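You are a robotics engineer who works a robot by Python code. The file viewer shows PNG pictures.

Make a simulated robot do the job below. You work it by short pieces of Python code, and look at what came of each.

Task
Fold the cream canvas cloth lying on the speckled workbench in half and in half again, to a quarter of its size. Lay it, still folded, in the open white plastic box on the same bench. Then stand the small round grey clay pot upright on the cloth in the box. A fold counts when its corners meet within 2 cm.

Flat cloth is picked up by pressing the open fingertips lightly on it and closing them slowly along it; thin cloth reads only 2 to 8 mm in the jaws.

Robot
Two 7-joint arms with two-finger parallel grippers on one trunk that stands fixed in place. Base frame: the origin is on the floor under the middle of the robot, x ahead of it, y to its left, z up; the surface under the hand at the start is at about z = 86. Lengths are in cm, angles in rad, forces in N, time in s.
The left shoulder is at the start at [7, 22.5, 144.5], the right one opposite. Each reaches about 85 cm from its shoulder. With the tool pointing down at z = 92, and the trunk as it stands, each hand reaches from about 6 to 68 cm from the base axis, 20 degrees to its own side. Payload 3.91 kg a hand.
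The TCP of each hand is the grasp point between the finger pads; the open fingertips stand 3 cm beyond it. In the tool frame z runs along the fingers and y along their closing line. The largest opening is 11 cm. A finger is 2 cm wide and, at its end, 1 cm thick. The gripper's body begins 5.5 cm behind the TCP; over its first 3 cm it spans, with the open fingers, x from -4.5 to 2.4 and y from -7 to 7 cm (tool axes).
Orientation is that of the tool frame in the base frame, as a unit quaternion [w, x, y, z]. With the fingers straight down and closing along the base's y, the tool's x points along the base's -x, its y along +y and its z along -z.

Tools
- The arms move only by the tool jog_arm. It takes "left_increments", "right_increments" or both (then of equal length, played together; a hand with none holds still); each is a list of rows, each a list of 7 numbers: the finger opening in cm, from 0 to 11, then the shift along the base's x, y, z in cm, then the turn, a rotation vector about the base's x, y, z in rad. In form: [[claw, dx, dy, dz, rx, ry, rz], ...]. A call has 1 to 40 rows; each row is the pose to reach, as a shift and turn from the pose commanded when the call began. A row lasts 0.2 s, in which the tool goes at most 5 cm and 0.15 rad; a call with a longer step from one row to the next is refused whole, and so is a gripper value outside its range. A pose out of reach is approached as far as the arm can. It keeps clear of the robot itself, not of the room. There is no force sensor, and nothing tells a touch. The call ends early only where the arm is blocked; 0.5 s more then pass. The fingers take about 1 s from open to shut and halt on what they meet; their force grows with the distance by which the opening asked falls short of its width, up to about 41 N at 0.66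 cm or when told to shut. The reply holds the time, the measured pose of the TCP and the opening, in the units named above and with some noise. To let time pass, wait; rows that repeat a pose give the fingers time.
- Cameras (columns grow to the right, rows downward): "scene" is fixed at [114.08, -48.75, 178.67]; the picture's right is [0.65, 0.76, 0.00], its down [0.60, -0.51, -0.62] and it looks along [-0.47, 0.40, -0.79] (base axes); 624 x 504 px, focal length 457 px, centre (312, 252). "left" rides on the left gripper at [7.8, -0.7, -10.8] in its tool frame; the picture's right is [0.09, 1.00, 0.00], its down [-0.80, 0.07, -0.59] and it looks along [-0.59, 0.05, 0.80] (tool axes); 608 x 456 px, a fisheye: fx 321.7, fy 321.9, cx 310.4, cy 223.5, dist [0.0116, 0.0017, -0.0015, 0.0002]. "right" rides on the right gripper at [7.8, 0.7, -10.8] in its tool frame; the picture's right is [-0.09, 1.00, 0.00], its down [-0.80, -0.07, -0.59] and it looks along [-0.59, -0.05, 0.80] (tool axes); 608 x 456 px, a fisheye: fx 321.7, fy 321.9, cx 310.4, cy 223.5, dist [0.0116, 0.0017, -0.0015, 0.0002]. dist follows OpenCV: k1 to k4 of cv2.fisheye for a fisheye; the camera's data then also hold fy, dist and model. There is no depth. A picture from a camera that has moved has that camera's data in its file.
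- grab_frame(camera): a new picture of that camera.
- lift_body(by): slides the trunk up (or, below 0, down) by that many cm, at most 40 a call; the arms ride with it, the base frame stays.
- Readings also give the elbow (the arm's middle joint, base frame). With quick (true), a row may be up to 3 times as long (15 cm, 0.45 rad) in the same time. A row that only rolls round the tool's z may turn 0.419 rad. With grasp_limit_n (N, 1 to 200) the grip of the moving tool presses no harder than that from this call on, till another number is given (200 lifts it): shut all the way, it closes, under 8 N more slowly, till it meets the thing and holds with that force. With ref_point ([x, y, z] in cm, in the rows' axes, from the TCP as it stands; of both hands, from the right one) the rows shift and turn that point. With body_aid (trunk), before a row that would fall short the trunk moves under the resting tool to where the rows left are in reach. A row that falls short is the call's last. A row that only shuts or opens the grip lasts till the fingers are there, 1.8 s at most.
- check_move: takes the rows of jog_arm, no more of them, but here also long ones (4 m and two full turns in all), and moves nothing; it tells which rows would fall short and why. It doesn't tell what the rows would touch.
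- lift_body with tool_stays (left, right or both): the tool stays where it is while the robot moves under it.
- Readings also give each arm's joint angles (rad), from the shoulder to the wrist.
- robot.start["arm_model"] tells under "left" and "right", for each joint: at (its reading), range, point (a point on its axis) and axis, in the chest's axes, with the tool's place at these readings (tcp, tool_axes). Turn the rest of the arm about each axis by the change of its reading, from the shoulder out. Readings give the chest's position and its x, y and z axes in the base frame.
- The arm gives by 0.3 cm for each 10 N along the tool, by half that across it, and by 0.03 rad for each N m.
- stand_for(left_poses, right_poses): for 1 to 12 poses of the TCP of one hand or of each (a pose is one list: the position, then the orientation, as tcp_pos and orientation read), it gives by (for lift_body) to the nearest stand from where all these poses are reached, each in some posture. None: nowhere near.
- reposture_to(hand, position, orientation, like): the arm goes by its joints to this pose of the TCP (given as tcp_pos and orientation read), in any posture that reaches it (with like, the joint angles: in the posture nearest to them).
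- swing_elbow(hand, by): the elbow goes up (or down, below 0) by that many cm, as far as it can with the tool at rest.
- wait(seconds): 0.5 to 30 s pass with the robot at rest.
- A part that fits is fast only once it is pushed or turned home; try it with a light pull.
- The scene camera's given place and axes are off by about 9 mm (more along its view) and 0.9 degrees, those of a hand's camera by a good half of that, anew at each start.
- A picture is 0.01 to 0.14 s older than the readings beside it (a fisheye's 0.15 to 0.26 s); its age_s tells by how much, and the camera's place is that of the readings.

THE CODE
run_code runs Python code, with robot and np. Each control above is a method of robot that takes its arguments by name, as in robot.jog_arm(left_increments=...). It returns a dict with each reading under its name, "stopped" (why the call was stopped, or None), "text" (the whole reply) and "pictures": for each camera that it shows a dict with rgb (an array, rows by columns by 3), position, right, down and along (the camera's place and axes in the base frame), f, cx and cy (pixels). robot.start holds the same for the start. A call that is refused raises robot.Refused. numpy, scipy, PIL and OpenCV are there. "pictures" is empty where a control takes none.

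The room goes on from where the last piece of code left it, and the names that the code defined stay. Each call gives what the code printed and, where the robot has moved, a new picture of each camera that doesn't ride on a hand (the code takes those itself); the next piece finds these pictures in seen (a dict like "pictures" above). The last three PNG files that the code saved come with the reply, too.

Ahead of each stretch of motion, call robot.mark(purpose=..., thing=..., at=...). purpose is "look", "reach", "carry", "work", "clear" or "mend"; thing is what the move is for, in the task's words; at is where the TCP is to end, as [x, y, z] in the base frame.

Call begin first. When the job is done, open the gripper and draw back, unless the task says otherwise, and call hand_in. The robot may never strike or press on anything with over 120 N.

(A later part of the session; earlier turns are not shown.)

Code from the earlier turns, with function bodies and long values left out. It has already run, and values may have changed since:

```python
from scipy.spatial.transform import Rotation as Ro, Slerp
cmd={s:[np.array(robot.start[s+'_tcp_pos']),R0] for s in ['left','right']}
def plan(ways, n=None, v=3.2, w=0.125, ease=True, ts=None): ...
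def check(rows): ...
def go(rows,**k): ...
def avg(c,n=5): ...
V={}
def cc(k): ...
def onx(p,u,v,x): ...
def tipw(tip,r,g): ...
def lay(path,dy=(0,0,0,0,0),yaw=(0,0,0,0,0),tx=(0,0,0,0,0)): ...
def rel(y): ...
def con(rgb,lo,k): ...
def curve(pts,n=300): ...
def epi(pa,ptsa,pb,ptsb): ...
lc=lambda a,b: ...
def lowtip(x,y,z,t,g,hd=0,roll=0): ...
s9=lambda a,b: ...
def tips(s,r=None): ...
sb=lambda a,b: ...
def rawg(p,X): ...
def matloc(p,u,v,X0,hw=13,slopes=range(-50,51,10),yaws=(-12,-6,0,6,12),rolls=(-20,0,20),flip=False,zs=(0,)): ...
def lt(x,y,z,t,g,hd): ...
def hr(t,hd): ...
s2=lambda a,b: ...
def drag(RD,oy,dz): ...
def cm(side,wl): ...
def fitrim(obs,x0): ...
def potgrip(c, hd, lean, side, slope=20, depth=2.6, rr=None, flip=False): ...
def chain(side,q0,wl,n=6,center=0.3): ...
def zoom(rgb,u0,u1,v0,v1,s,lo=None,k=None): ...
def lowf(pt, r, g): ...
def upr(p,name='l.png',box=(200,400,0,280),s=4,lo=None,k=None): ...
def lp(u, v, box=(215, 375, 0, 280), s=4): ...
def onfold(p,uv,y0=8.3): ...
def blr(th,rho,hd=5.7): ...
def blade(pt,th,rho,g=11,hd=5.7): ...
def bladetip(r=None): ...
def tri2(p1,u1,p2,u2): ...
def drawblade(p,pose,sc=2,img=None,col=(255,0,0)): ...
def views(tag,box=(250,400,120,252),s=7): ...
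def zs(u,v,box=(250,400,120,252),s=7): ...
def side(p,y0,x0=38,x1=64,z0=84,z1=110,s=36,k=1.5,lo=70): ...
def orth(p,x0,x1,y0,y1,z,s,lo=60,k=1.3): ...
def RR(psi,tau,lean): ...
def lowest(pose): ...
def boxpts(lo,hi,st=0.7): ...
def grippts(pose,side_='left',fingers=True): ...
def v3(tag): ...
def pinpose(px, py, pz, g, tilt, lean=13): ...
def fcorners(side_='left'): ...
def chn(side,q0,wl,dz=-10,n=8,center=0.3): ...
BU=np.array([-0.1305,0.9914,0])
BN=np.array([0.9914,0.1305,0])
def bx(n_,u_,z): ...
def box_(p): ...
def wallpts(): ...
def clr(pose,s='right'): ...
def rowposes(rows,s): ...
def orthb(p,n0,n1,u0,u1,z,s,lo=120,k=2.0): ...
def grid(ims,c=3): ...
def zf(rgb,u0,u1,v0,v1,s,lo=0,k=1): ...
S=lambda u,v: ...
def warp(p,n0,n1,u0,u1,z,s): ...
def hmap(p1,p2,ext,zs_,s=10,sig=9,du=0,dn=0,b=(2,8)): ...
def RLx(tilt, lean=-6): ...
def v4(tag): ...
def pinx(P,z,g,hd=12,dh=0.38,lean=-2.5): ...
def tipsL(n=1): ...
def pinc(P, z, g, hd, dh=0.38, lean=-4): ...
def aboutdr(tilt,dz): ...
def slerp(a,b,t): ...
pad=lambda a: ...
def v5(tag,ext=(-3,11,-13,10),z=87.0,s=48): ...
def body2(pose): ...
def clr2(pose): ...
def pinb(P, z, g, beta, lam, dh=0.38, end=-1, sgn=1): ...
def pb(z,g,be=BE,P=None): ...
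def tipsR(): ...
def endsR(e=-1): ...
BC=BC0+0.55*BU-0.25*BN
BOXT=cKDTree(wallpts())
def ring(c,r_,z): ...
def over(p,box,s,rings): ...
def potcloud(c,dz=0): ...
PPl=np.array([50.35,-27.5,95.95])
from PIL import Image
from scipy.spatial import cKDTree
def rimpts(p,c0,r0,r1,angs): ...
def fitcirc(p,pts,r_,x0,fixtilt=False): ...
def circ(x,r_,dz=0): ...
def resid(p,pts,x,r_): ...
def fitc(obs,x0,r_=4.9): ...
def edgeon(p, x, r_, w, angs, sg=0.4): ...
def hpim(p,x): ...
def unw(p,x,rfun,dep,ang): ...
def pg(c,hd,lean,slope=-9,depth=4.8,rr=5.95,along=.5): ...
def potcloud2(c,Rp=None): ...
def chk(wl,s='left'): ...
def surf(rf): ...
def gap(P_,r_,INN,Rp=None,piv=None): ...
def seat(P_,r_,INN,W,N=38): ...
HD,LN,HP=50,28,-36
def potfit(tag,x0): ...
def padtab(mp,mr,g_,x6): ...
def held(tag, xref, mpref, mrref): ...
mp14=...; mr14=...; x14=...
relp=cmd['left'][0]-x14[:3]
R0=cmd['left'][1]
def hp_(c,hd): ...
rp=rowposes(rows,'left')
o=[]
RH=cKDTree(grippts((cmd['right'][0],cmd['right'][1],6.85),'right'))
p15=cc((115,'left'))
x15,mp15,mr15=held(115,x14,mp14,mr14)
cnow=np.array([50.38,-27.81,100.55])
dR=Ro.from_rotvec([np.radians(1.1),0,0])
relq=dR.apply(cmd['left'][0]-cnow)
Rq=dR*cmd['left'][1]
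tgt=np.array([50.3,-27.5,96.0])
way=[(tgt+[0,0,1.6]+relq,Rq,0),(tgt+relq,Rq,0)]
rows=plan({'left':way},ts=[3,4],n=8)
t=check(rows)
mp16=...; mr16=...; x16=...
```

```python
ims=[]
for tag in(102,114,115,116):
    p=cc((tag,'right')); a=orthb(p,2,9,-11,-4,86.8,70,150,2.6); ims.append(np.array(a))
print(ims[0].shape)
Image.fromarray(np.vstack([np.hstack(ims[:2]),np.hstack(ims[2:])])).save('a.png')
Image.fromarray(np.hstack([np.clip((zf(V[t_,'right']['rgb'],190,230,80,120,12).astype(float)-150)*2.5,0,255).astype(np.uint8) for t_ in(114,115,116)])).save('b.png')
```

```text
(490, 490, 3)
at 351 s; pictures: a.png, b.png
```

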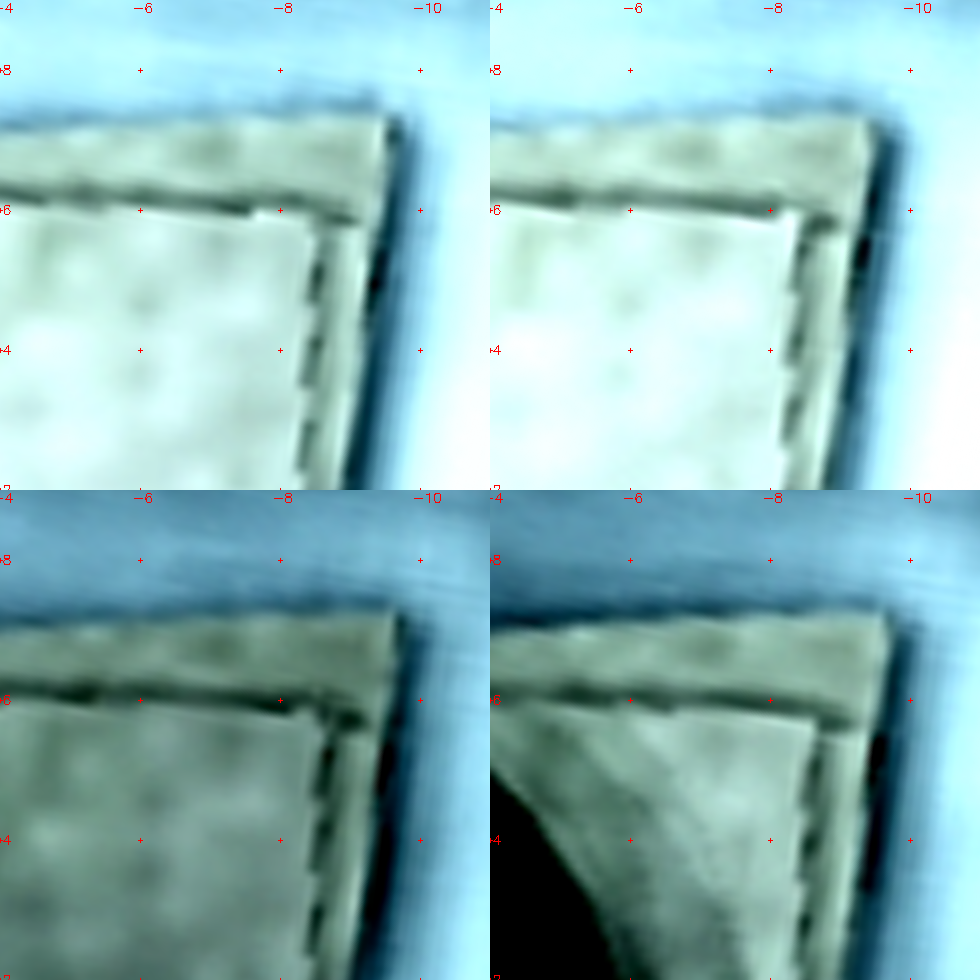

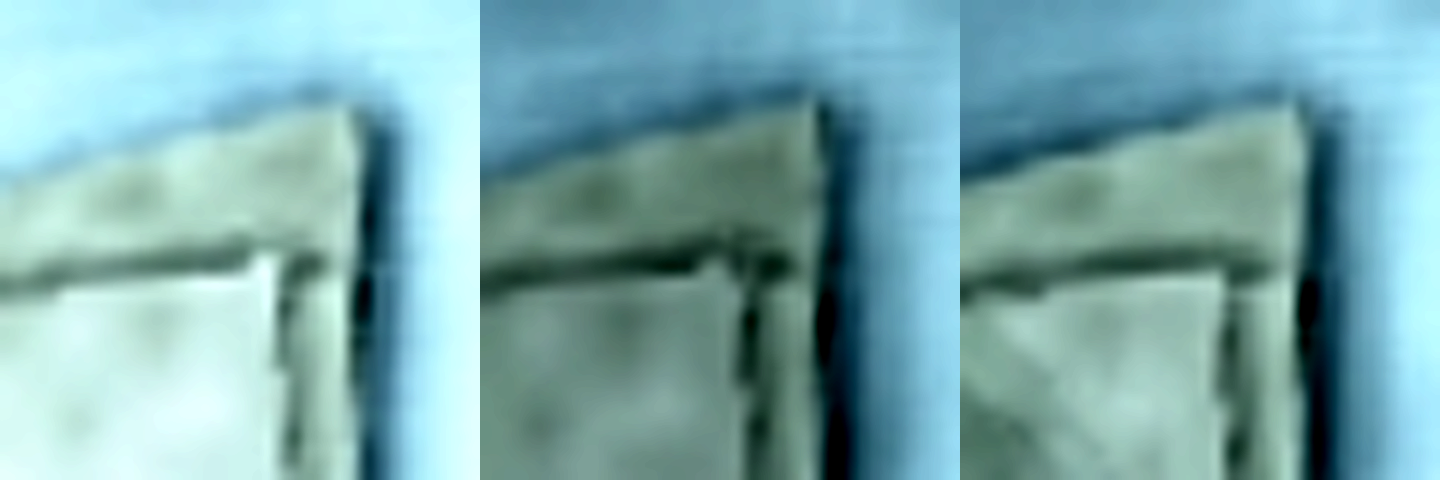

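```python
rows={'left':np.array([[0,0,0,-.22,0,0,0],[0,0,0,-.35,0,0,0]])}
robot.mark(purpose='carry',thing='small round grey clay pot',at=list(cmd['left'][0]+[0,0,-.35]))
r=go(rows)
V[117,'left']=avg('left',4); V[117,'right']=avg('right',8); p17=cc((117,'left'))
x17,mp17,mr17=held(117,x16,mp16,mr16)
Image.fromarray(np.hstack([orthb(cc((t_,'right')),2,9,-11,-4,86.8,70,150,2.6) for t_ in(115,116,117)])).save('a.png')
```

```text
t 351.4 stopped None chest [0.48, -0.33, 125.35]
left pos [53.0, -23.18, 93.45] err [-0.12 -0.12  0.33] roterr(deg) [-0.46 -0.17  0.13] open 3.03 q [1.555, -0.307, -1.869, 1.016, -0.92, -0.159, -0.845] el [35.0, 11.37, 124.47]
right pos [51.99, -49.21, 109.24] err [-0.06 -0.3  -0.09] roterr(deg) [-0.12  0.02  0.04] open 6.82 q [2.117, 1.312, -1.955, 1.389, -1.424, 0.255, -1.585] el [15.41, -51.15, 129.77]
rim [ 50.31 -27.44  96.03] tilt [-0.14 -0.1 ] sd 0.15 50 slip [-0.05  0.17  0.11] [-0.36  0.28]
at 352 s; pictures: scene, a.png
```

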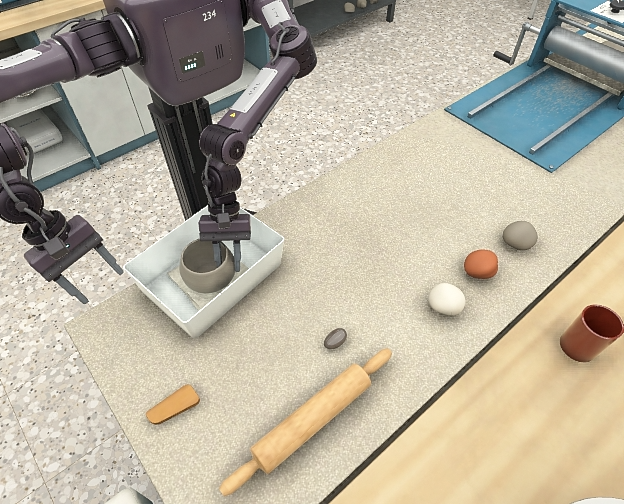

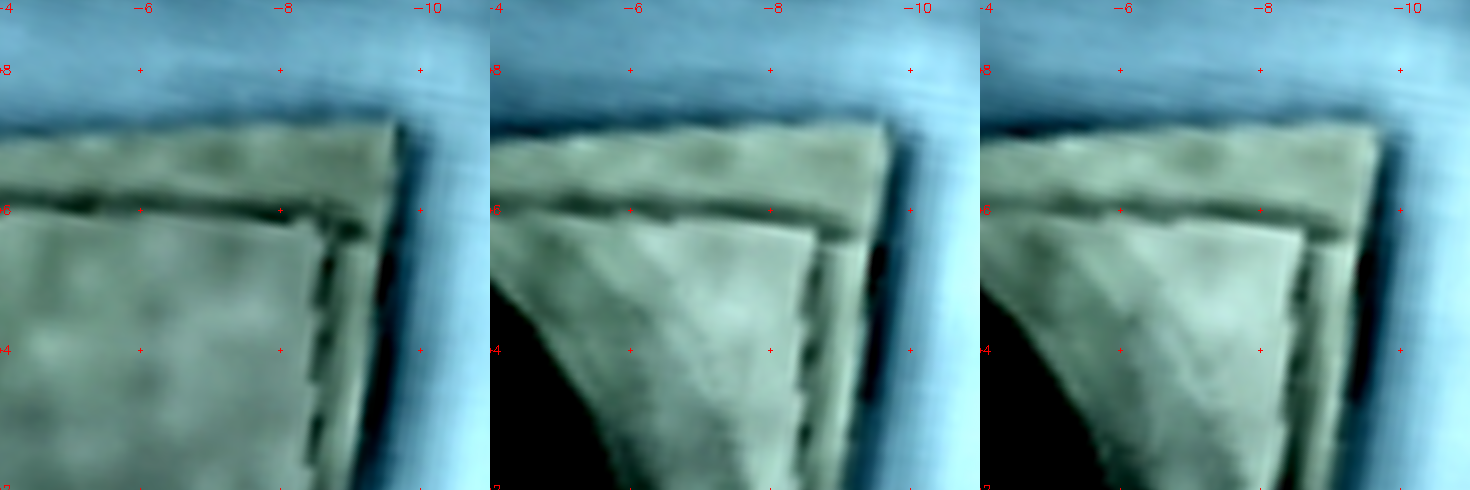

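```python
robot.mark(purpose='clear',thing='small round grey clay pot',at=list(cmd['left'][0]+[0,0,14]))
r=go({'left':np.array([[5.6,0,0,0,0,0,0]])})
V[118,'left']=avg('left',10); V[118,'right']=avg('right',10); p18=cc((118,'left'))
x18,mp18,mr18=held(118,x17,mp17,mr17)
Image.fromarray(over(p18,(0,608,0,456),2,[(circ(x18,4.9),(0,255,0))])).save('a.png')
Image.fromarray(np.hstack([orthb(cc((117,'right')),2,9,-11,-4,86.8,70,150,2.6),orthb(cc((118,'right')),2,9,-11,-4,86.8,70,150,2.6),orthb(p18,2,9,-11,-4,86.8,70,150,2.6)])).save('b.png')
POT=cKDTree(potcloud2(x18[:3],Ro.from_rotvec([x18[3],x18[4],0]))); off=cmd['left'][0]-mp18
rows=plan({'left':[(cmd['left'][0]+[0,0,6.5],cmd['left'][1],5.6),(cmd['left'][0]+[0,.8,14],cmd['left'][1],5.6)]},v=2.6)
print([(round(float(POT.query(grippts((p_-off,r_,g__)))[0].min()),1),round(float(BOXT.query(grippts((p_-off,r_,g__)))[0].min()),1)) for p_,r_,g__ in rowposes(rows,'left')]); t=check(rows)
```

```text
t 352.5 stopped None chest [0.48, -0.36, 125.34]
left pos [52.98, -23.3, 93.34] err [-0.14 -0.24  0.22] roterr(deg) [-0.03  0.15 -0.17] open 5.61 q [1.552, -0.311, -1.871, 1.004, -0.922, -0.145, -0.857] el [34.75, 11.36, 124.4]
right pos [52.0, -49.25, 109.2] err [-0.05 -0.34 -0.13] roterr(deg) [-0.12  0.02  0.04] open 6.82 q [2.117, 1.312, -1.955, 1.388, -1.424, 0.255, -1.585] el [15.41, -51.15, 129.77]
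rim [ 50.31 -27.33  95.95] tilt [-0.17 -0.73] sd 0.18 52 slip [0.03 0.23 0.05] [-0.45 -0.95]
[(1.0, 2.5), (1.1, 2.6), (1.7, 2.8), (2.6, 3.4), (4.3, 5.1), (6.4, 6.9), (7.9, 8.2), (8.6, 8.7)]
8 rows: every row is in reach
at 353 s; pictures: scene, a.png, b.png
```

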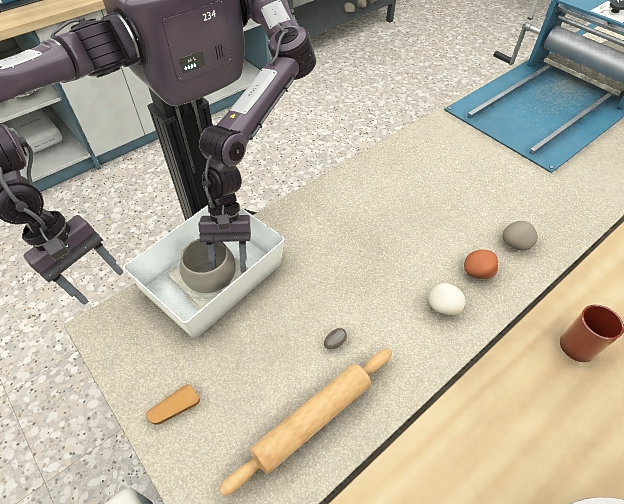

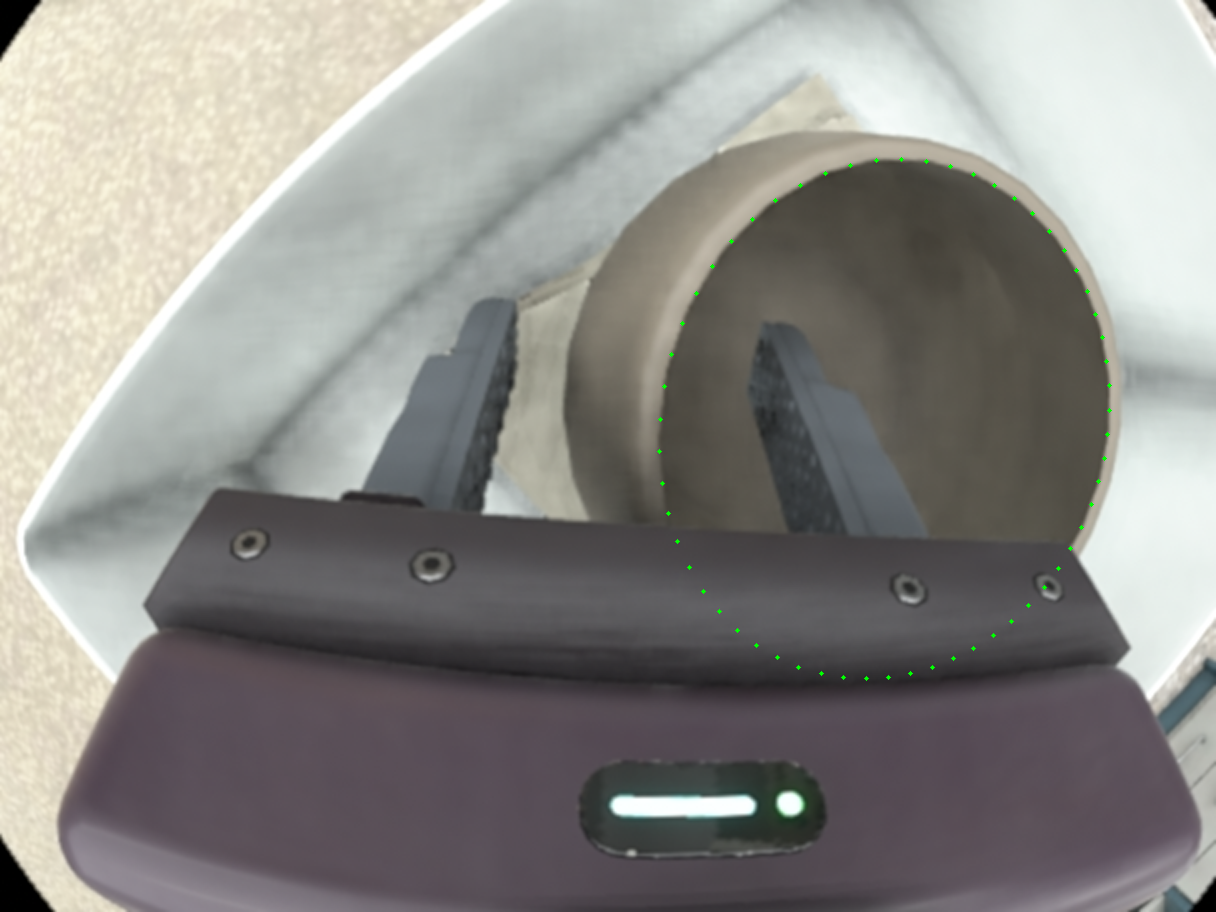

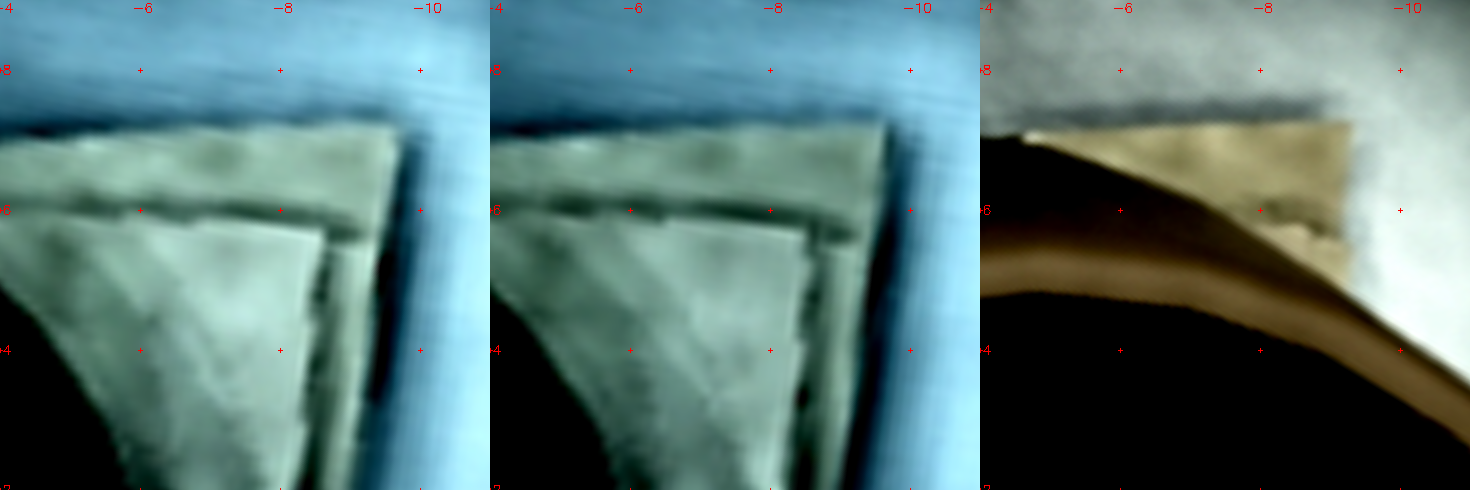

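```python
robot.mark(purpose='clear',thing='small round grey clay pot',at=list(cmd['left'][0]+rows['left'][-1,1:4]))
r=go(rows)
V[119,'left']=avg('left',12); V[119,'right']=avg('right',12); V[119,'scene']=avg('scene',8); p19=cc((119,'left'))
x19,sd,n=potfit(119,x18); print(x19,np.degrees(x19[3:]),sd,n)
Image.fromarray(over(p19,(0,608,0,456),2,[(circ(x19,4.9),(0,255,0))])).save('a.png')
Image.fromarray(np.hstack([orthb(cc((119,'right')),3,9,-11,-5,86.8,100,150,2.6),orthb(p18,3,9,-11,-5,86.8,100,150,2.6),orthb(p19,3,9,-11,-5,86.8,100,150,2.6)])).save('b.png')
Image.fromarray(V[119,'scene']['rgb']).resize((1248,1008),Image.LANCZOS).save('c.png')
for p in(cc((119,'right')),p18,p19): print(box_(p['position']))
```

```text
t 355.1 stopped None chest [0.45, -0.3, 125.77]
left pos [52.99, -22.35, 107.34] err [-0.13 -0.09  0.22] roterr(deg) [-0.03  0.15 -0.17] open 5.61 q [1.803, -0.243, -1.684, 1.115, -1.14, -0.026, -0.791] el [34.54, 13.52, 131.96]
right pos [52.0, -49.22, 109.22] err [-0.05 -0.31 -0.11] roterr(deg) [-0.12  0.02  0.04] open 6.82 q [2.112, 1.314, -1.957, 1.389, -1.419, 0.253, -1.583] el [15.52, -51.15, 129.72]
[ 50.19 -27.32  95.73  -0.01  -0.02] [-0.74 -0.94] 0.11324994554980498 76
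[  2.25 -26.23 121.72]
[  5.41   2.64 106.03]
[  5.33   3.49 119.98]
at 355 s; pictures: scene, a.png, b.png, c.png
```

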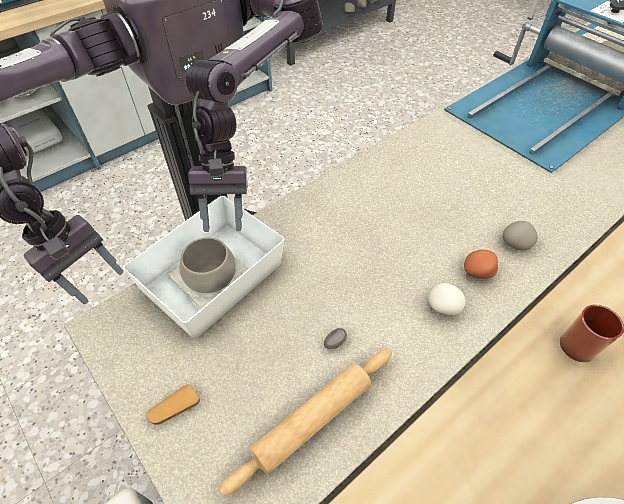

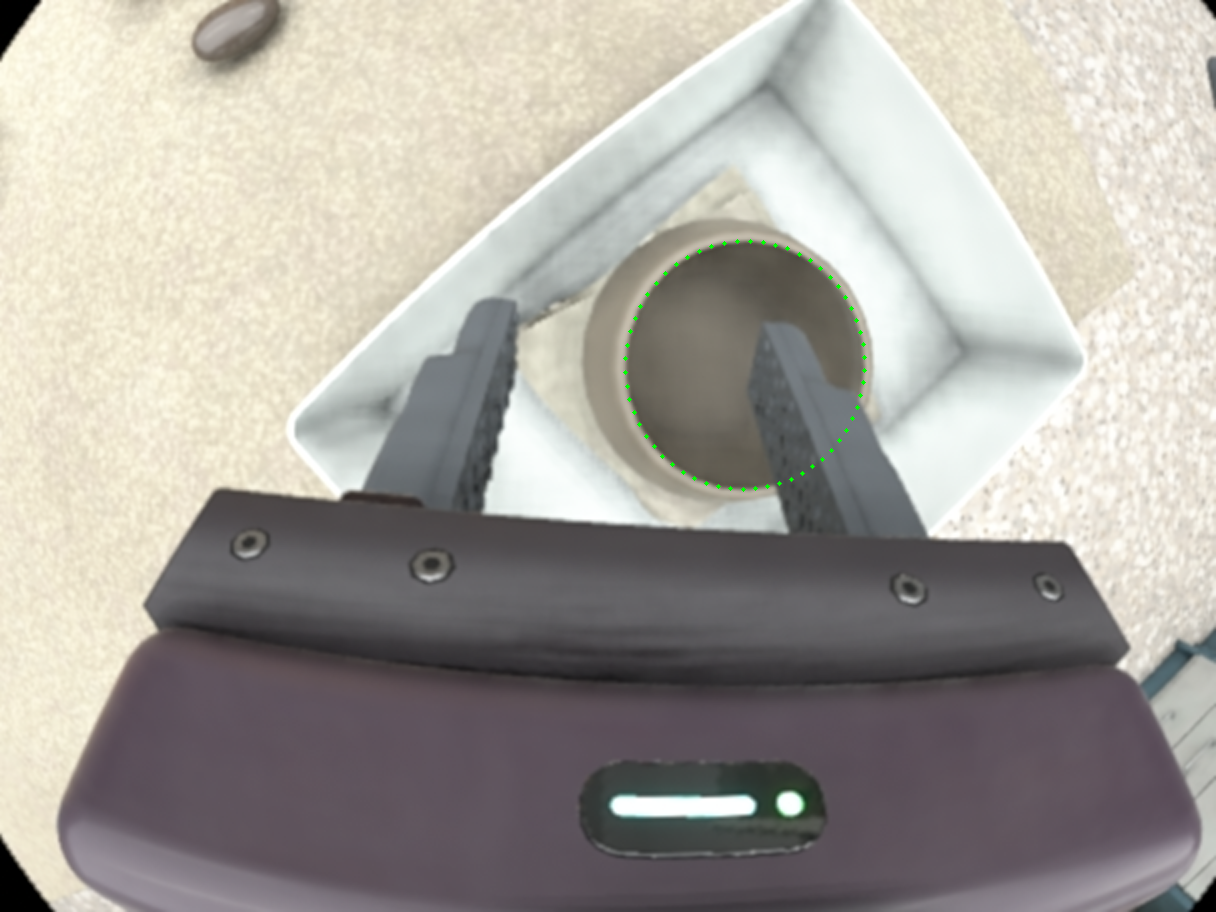

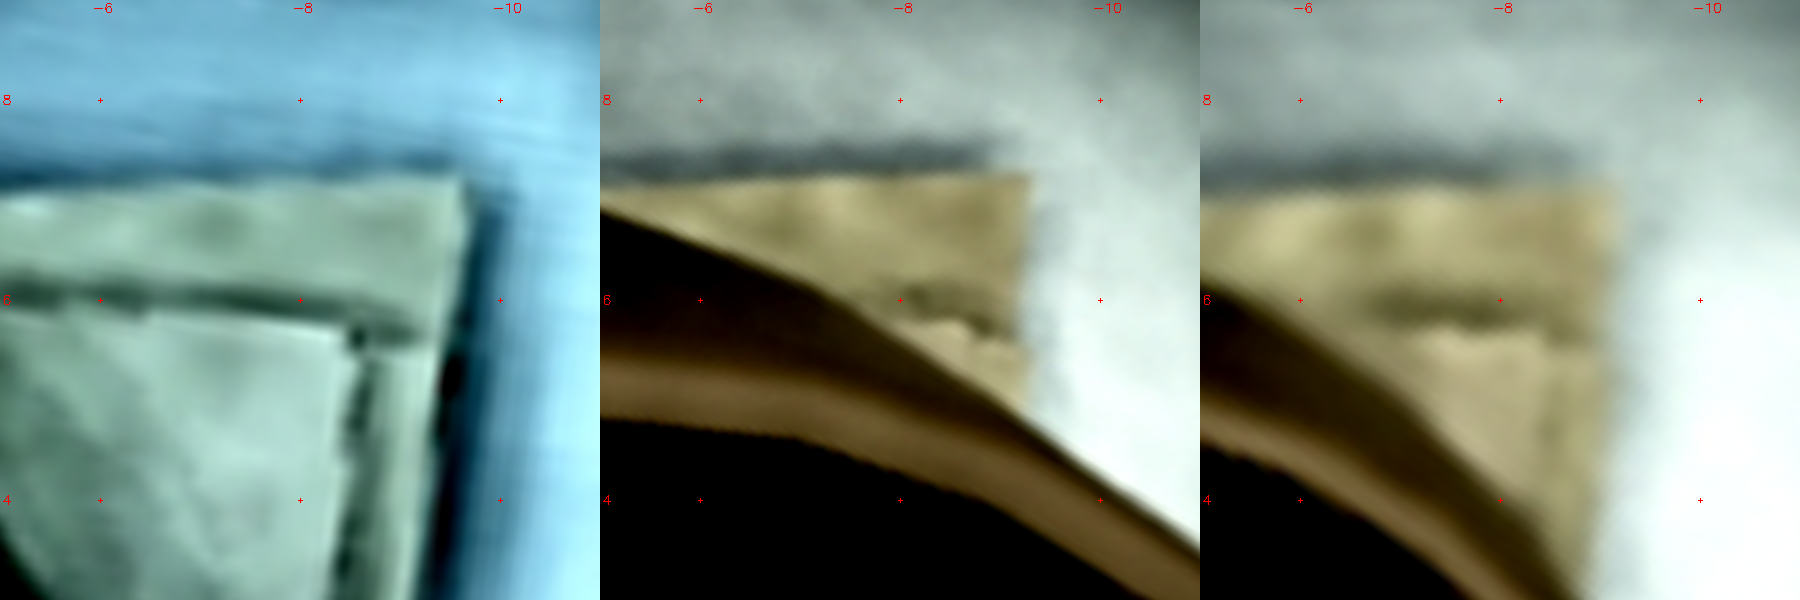

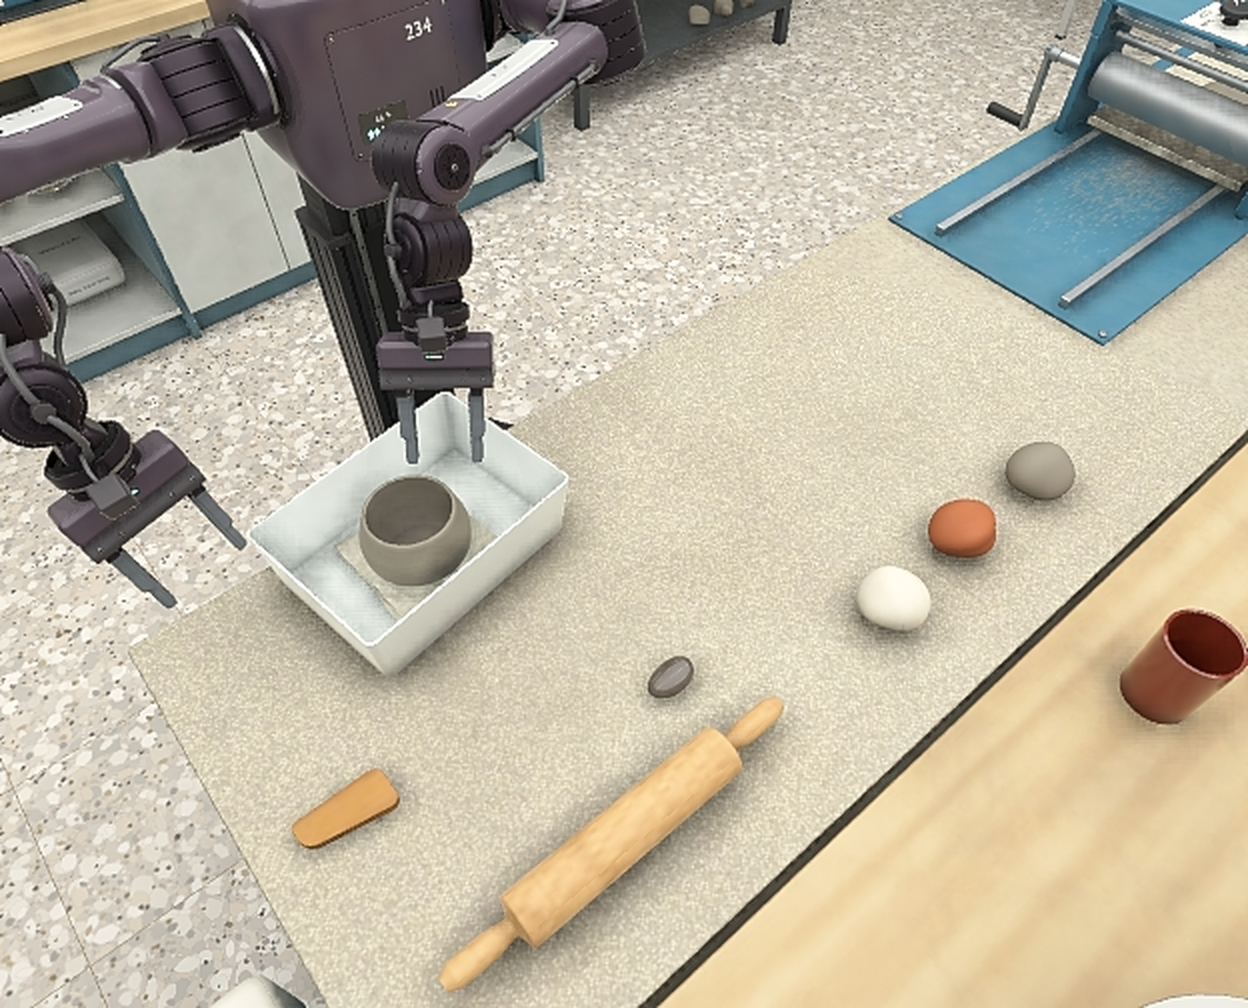

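```python
cams=[cc((119,'right')),p18,p19]
obs={'BI':[(7.24,-9.63),(7.26,-9.32),(7.18,-9.2)],'TO':[(5.69,-8.55),(5.78,-8.68),(5.68,-8.42)],'TI':[(5.5,-9.3),(5.56,-9.25),(5.48,-9.07)]}
Q={}
for k,l in obs.items():
    A=np.zeros((3,3)); b=np.zeros(3)
    for p,(n_,u_) in zip(cams,l):
        o=np.array(p['position']); d=BC+n_*BN+u_*BU+[0,0,86.8]-o; d/=np.linalg.norm(d); M=np.eye(3)-np.outer(d,d); A+=M; b+=M@o
    Q[k]=np.linalg.solve(A,b); print(k,Q[k])
print({a+'-'+b:round(float(np.linalg.norm(Q[a]-Q[b])),2) for a,b in(('BI','TO'),('BI','TI'),('TO','TI'))})
s0=robot.start['pictures']['scene']['rgb']; s1=V[119,'scene']['rgb']
Image.fromarray(np.hstack([s0,s1,((s0.astype(int)+s1)//2).astype(np.uint8)])).save('a.png')
```

```text
BI [ 58.41 -34.5   86.45]
TO [ 56.76 -33.81  86.83]
TI [ 56.65 -34.51  86.69]
{'BI-TO': 1.83, 'BI-TI': 1.77, 'TO-TI': 0.73}
at 355 s; pictures: a.png
```

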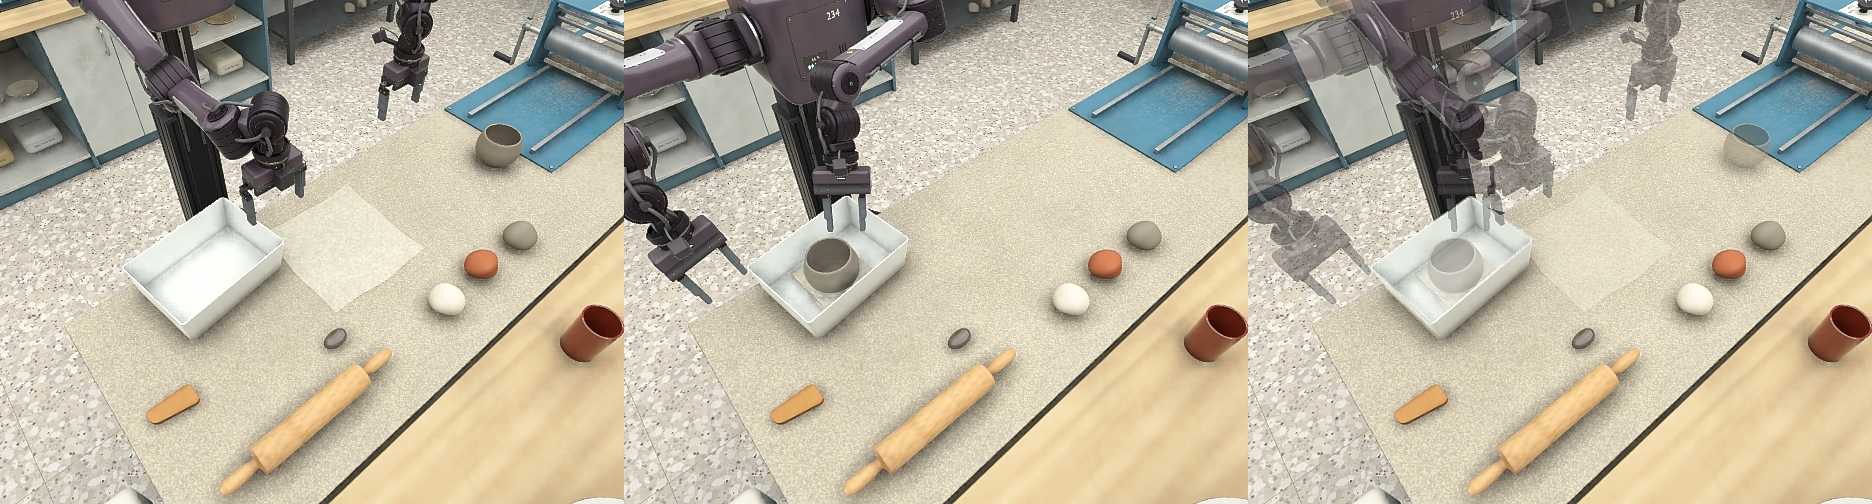

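Request:
hand_in()

```text
Handed in.
```

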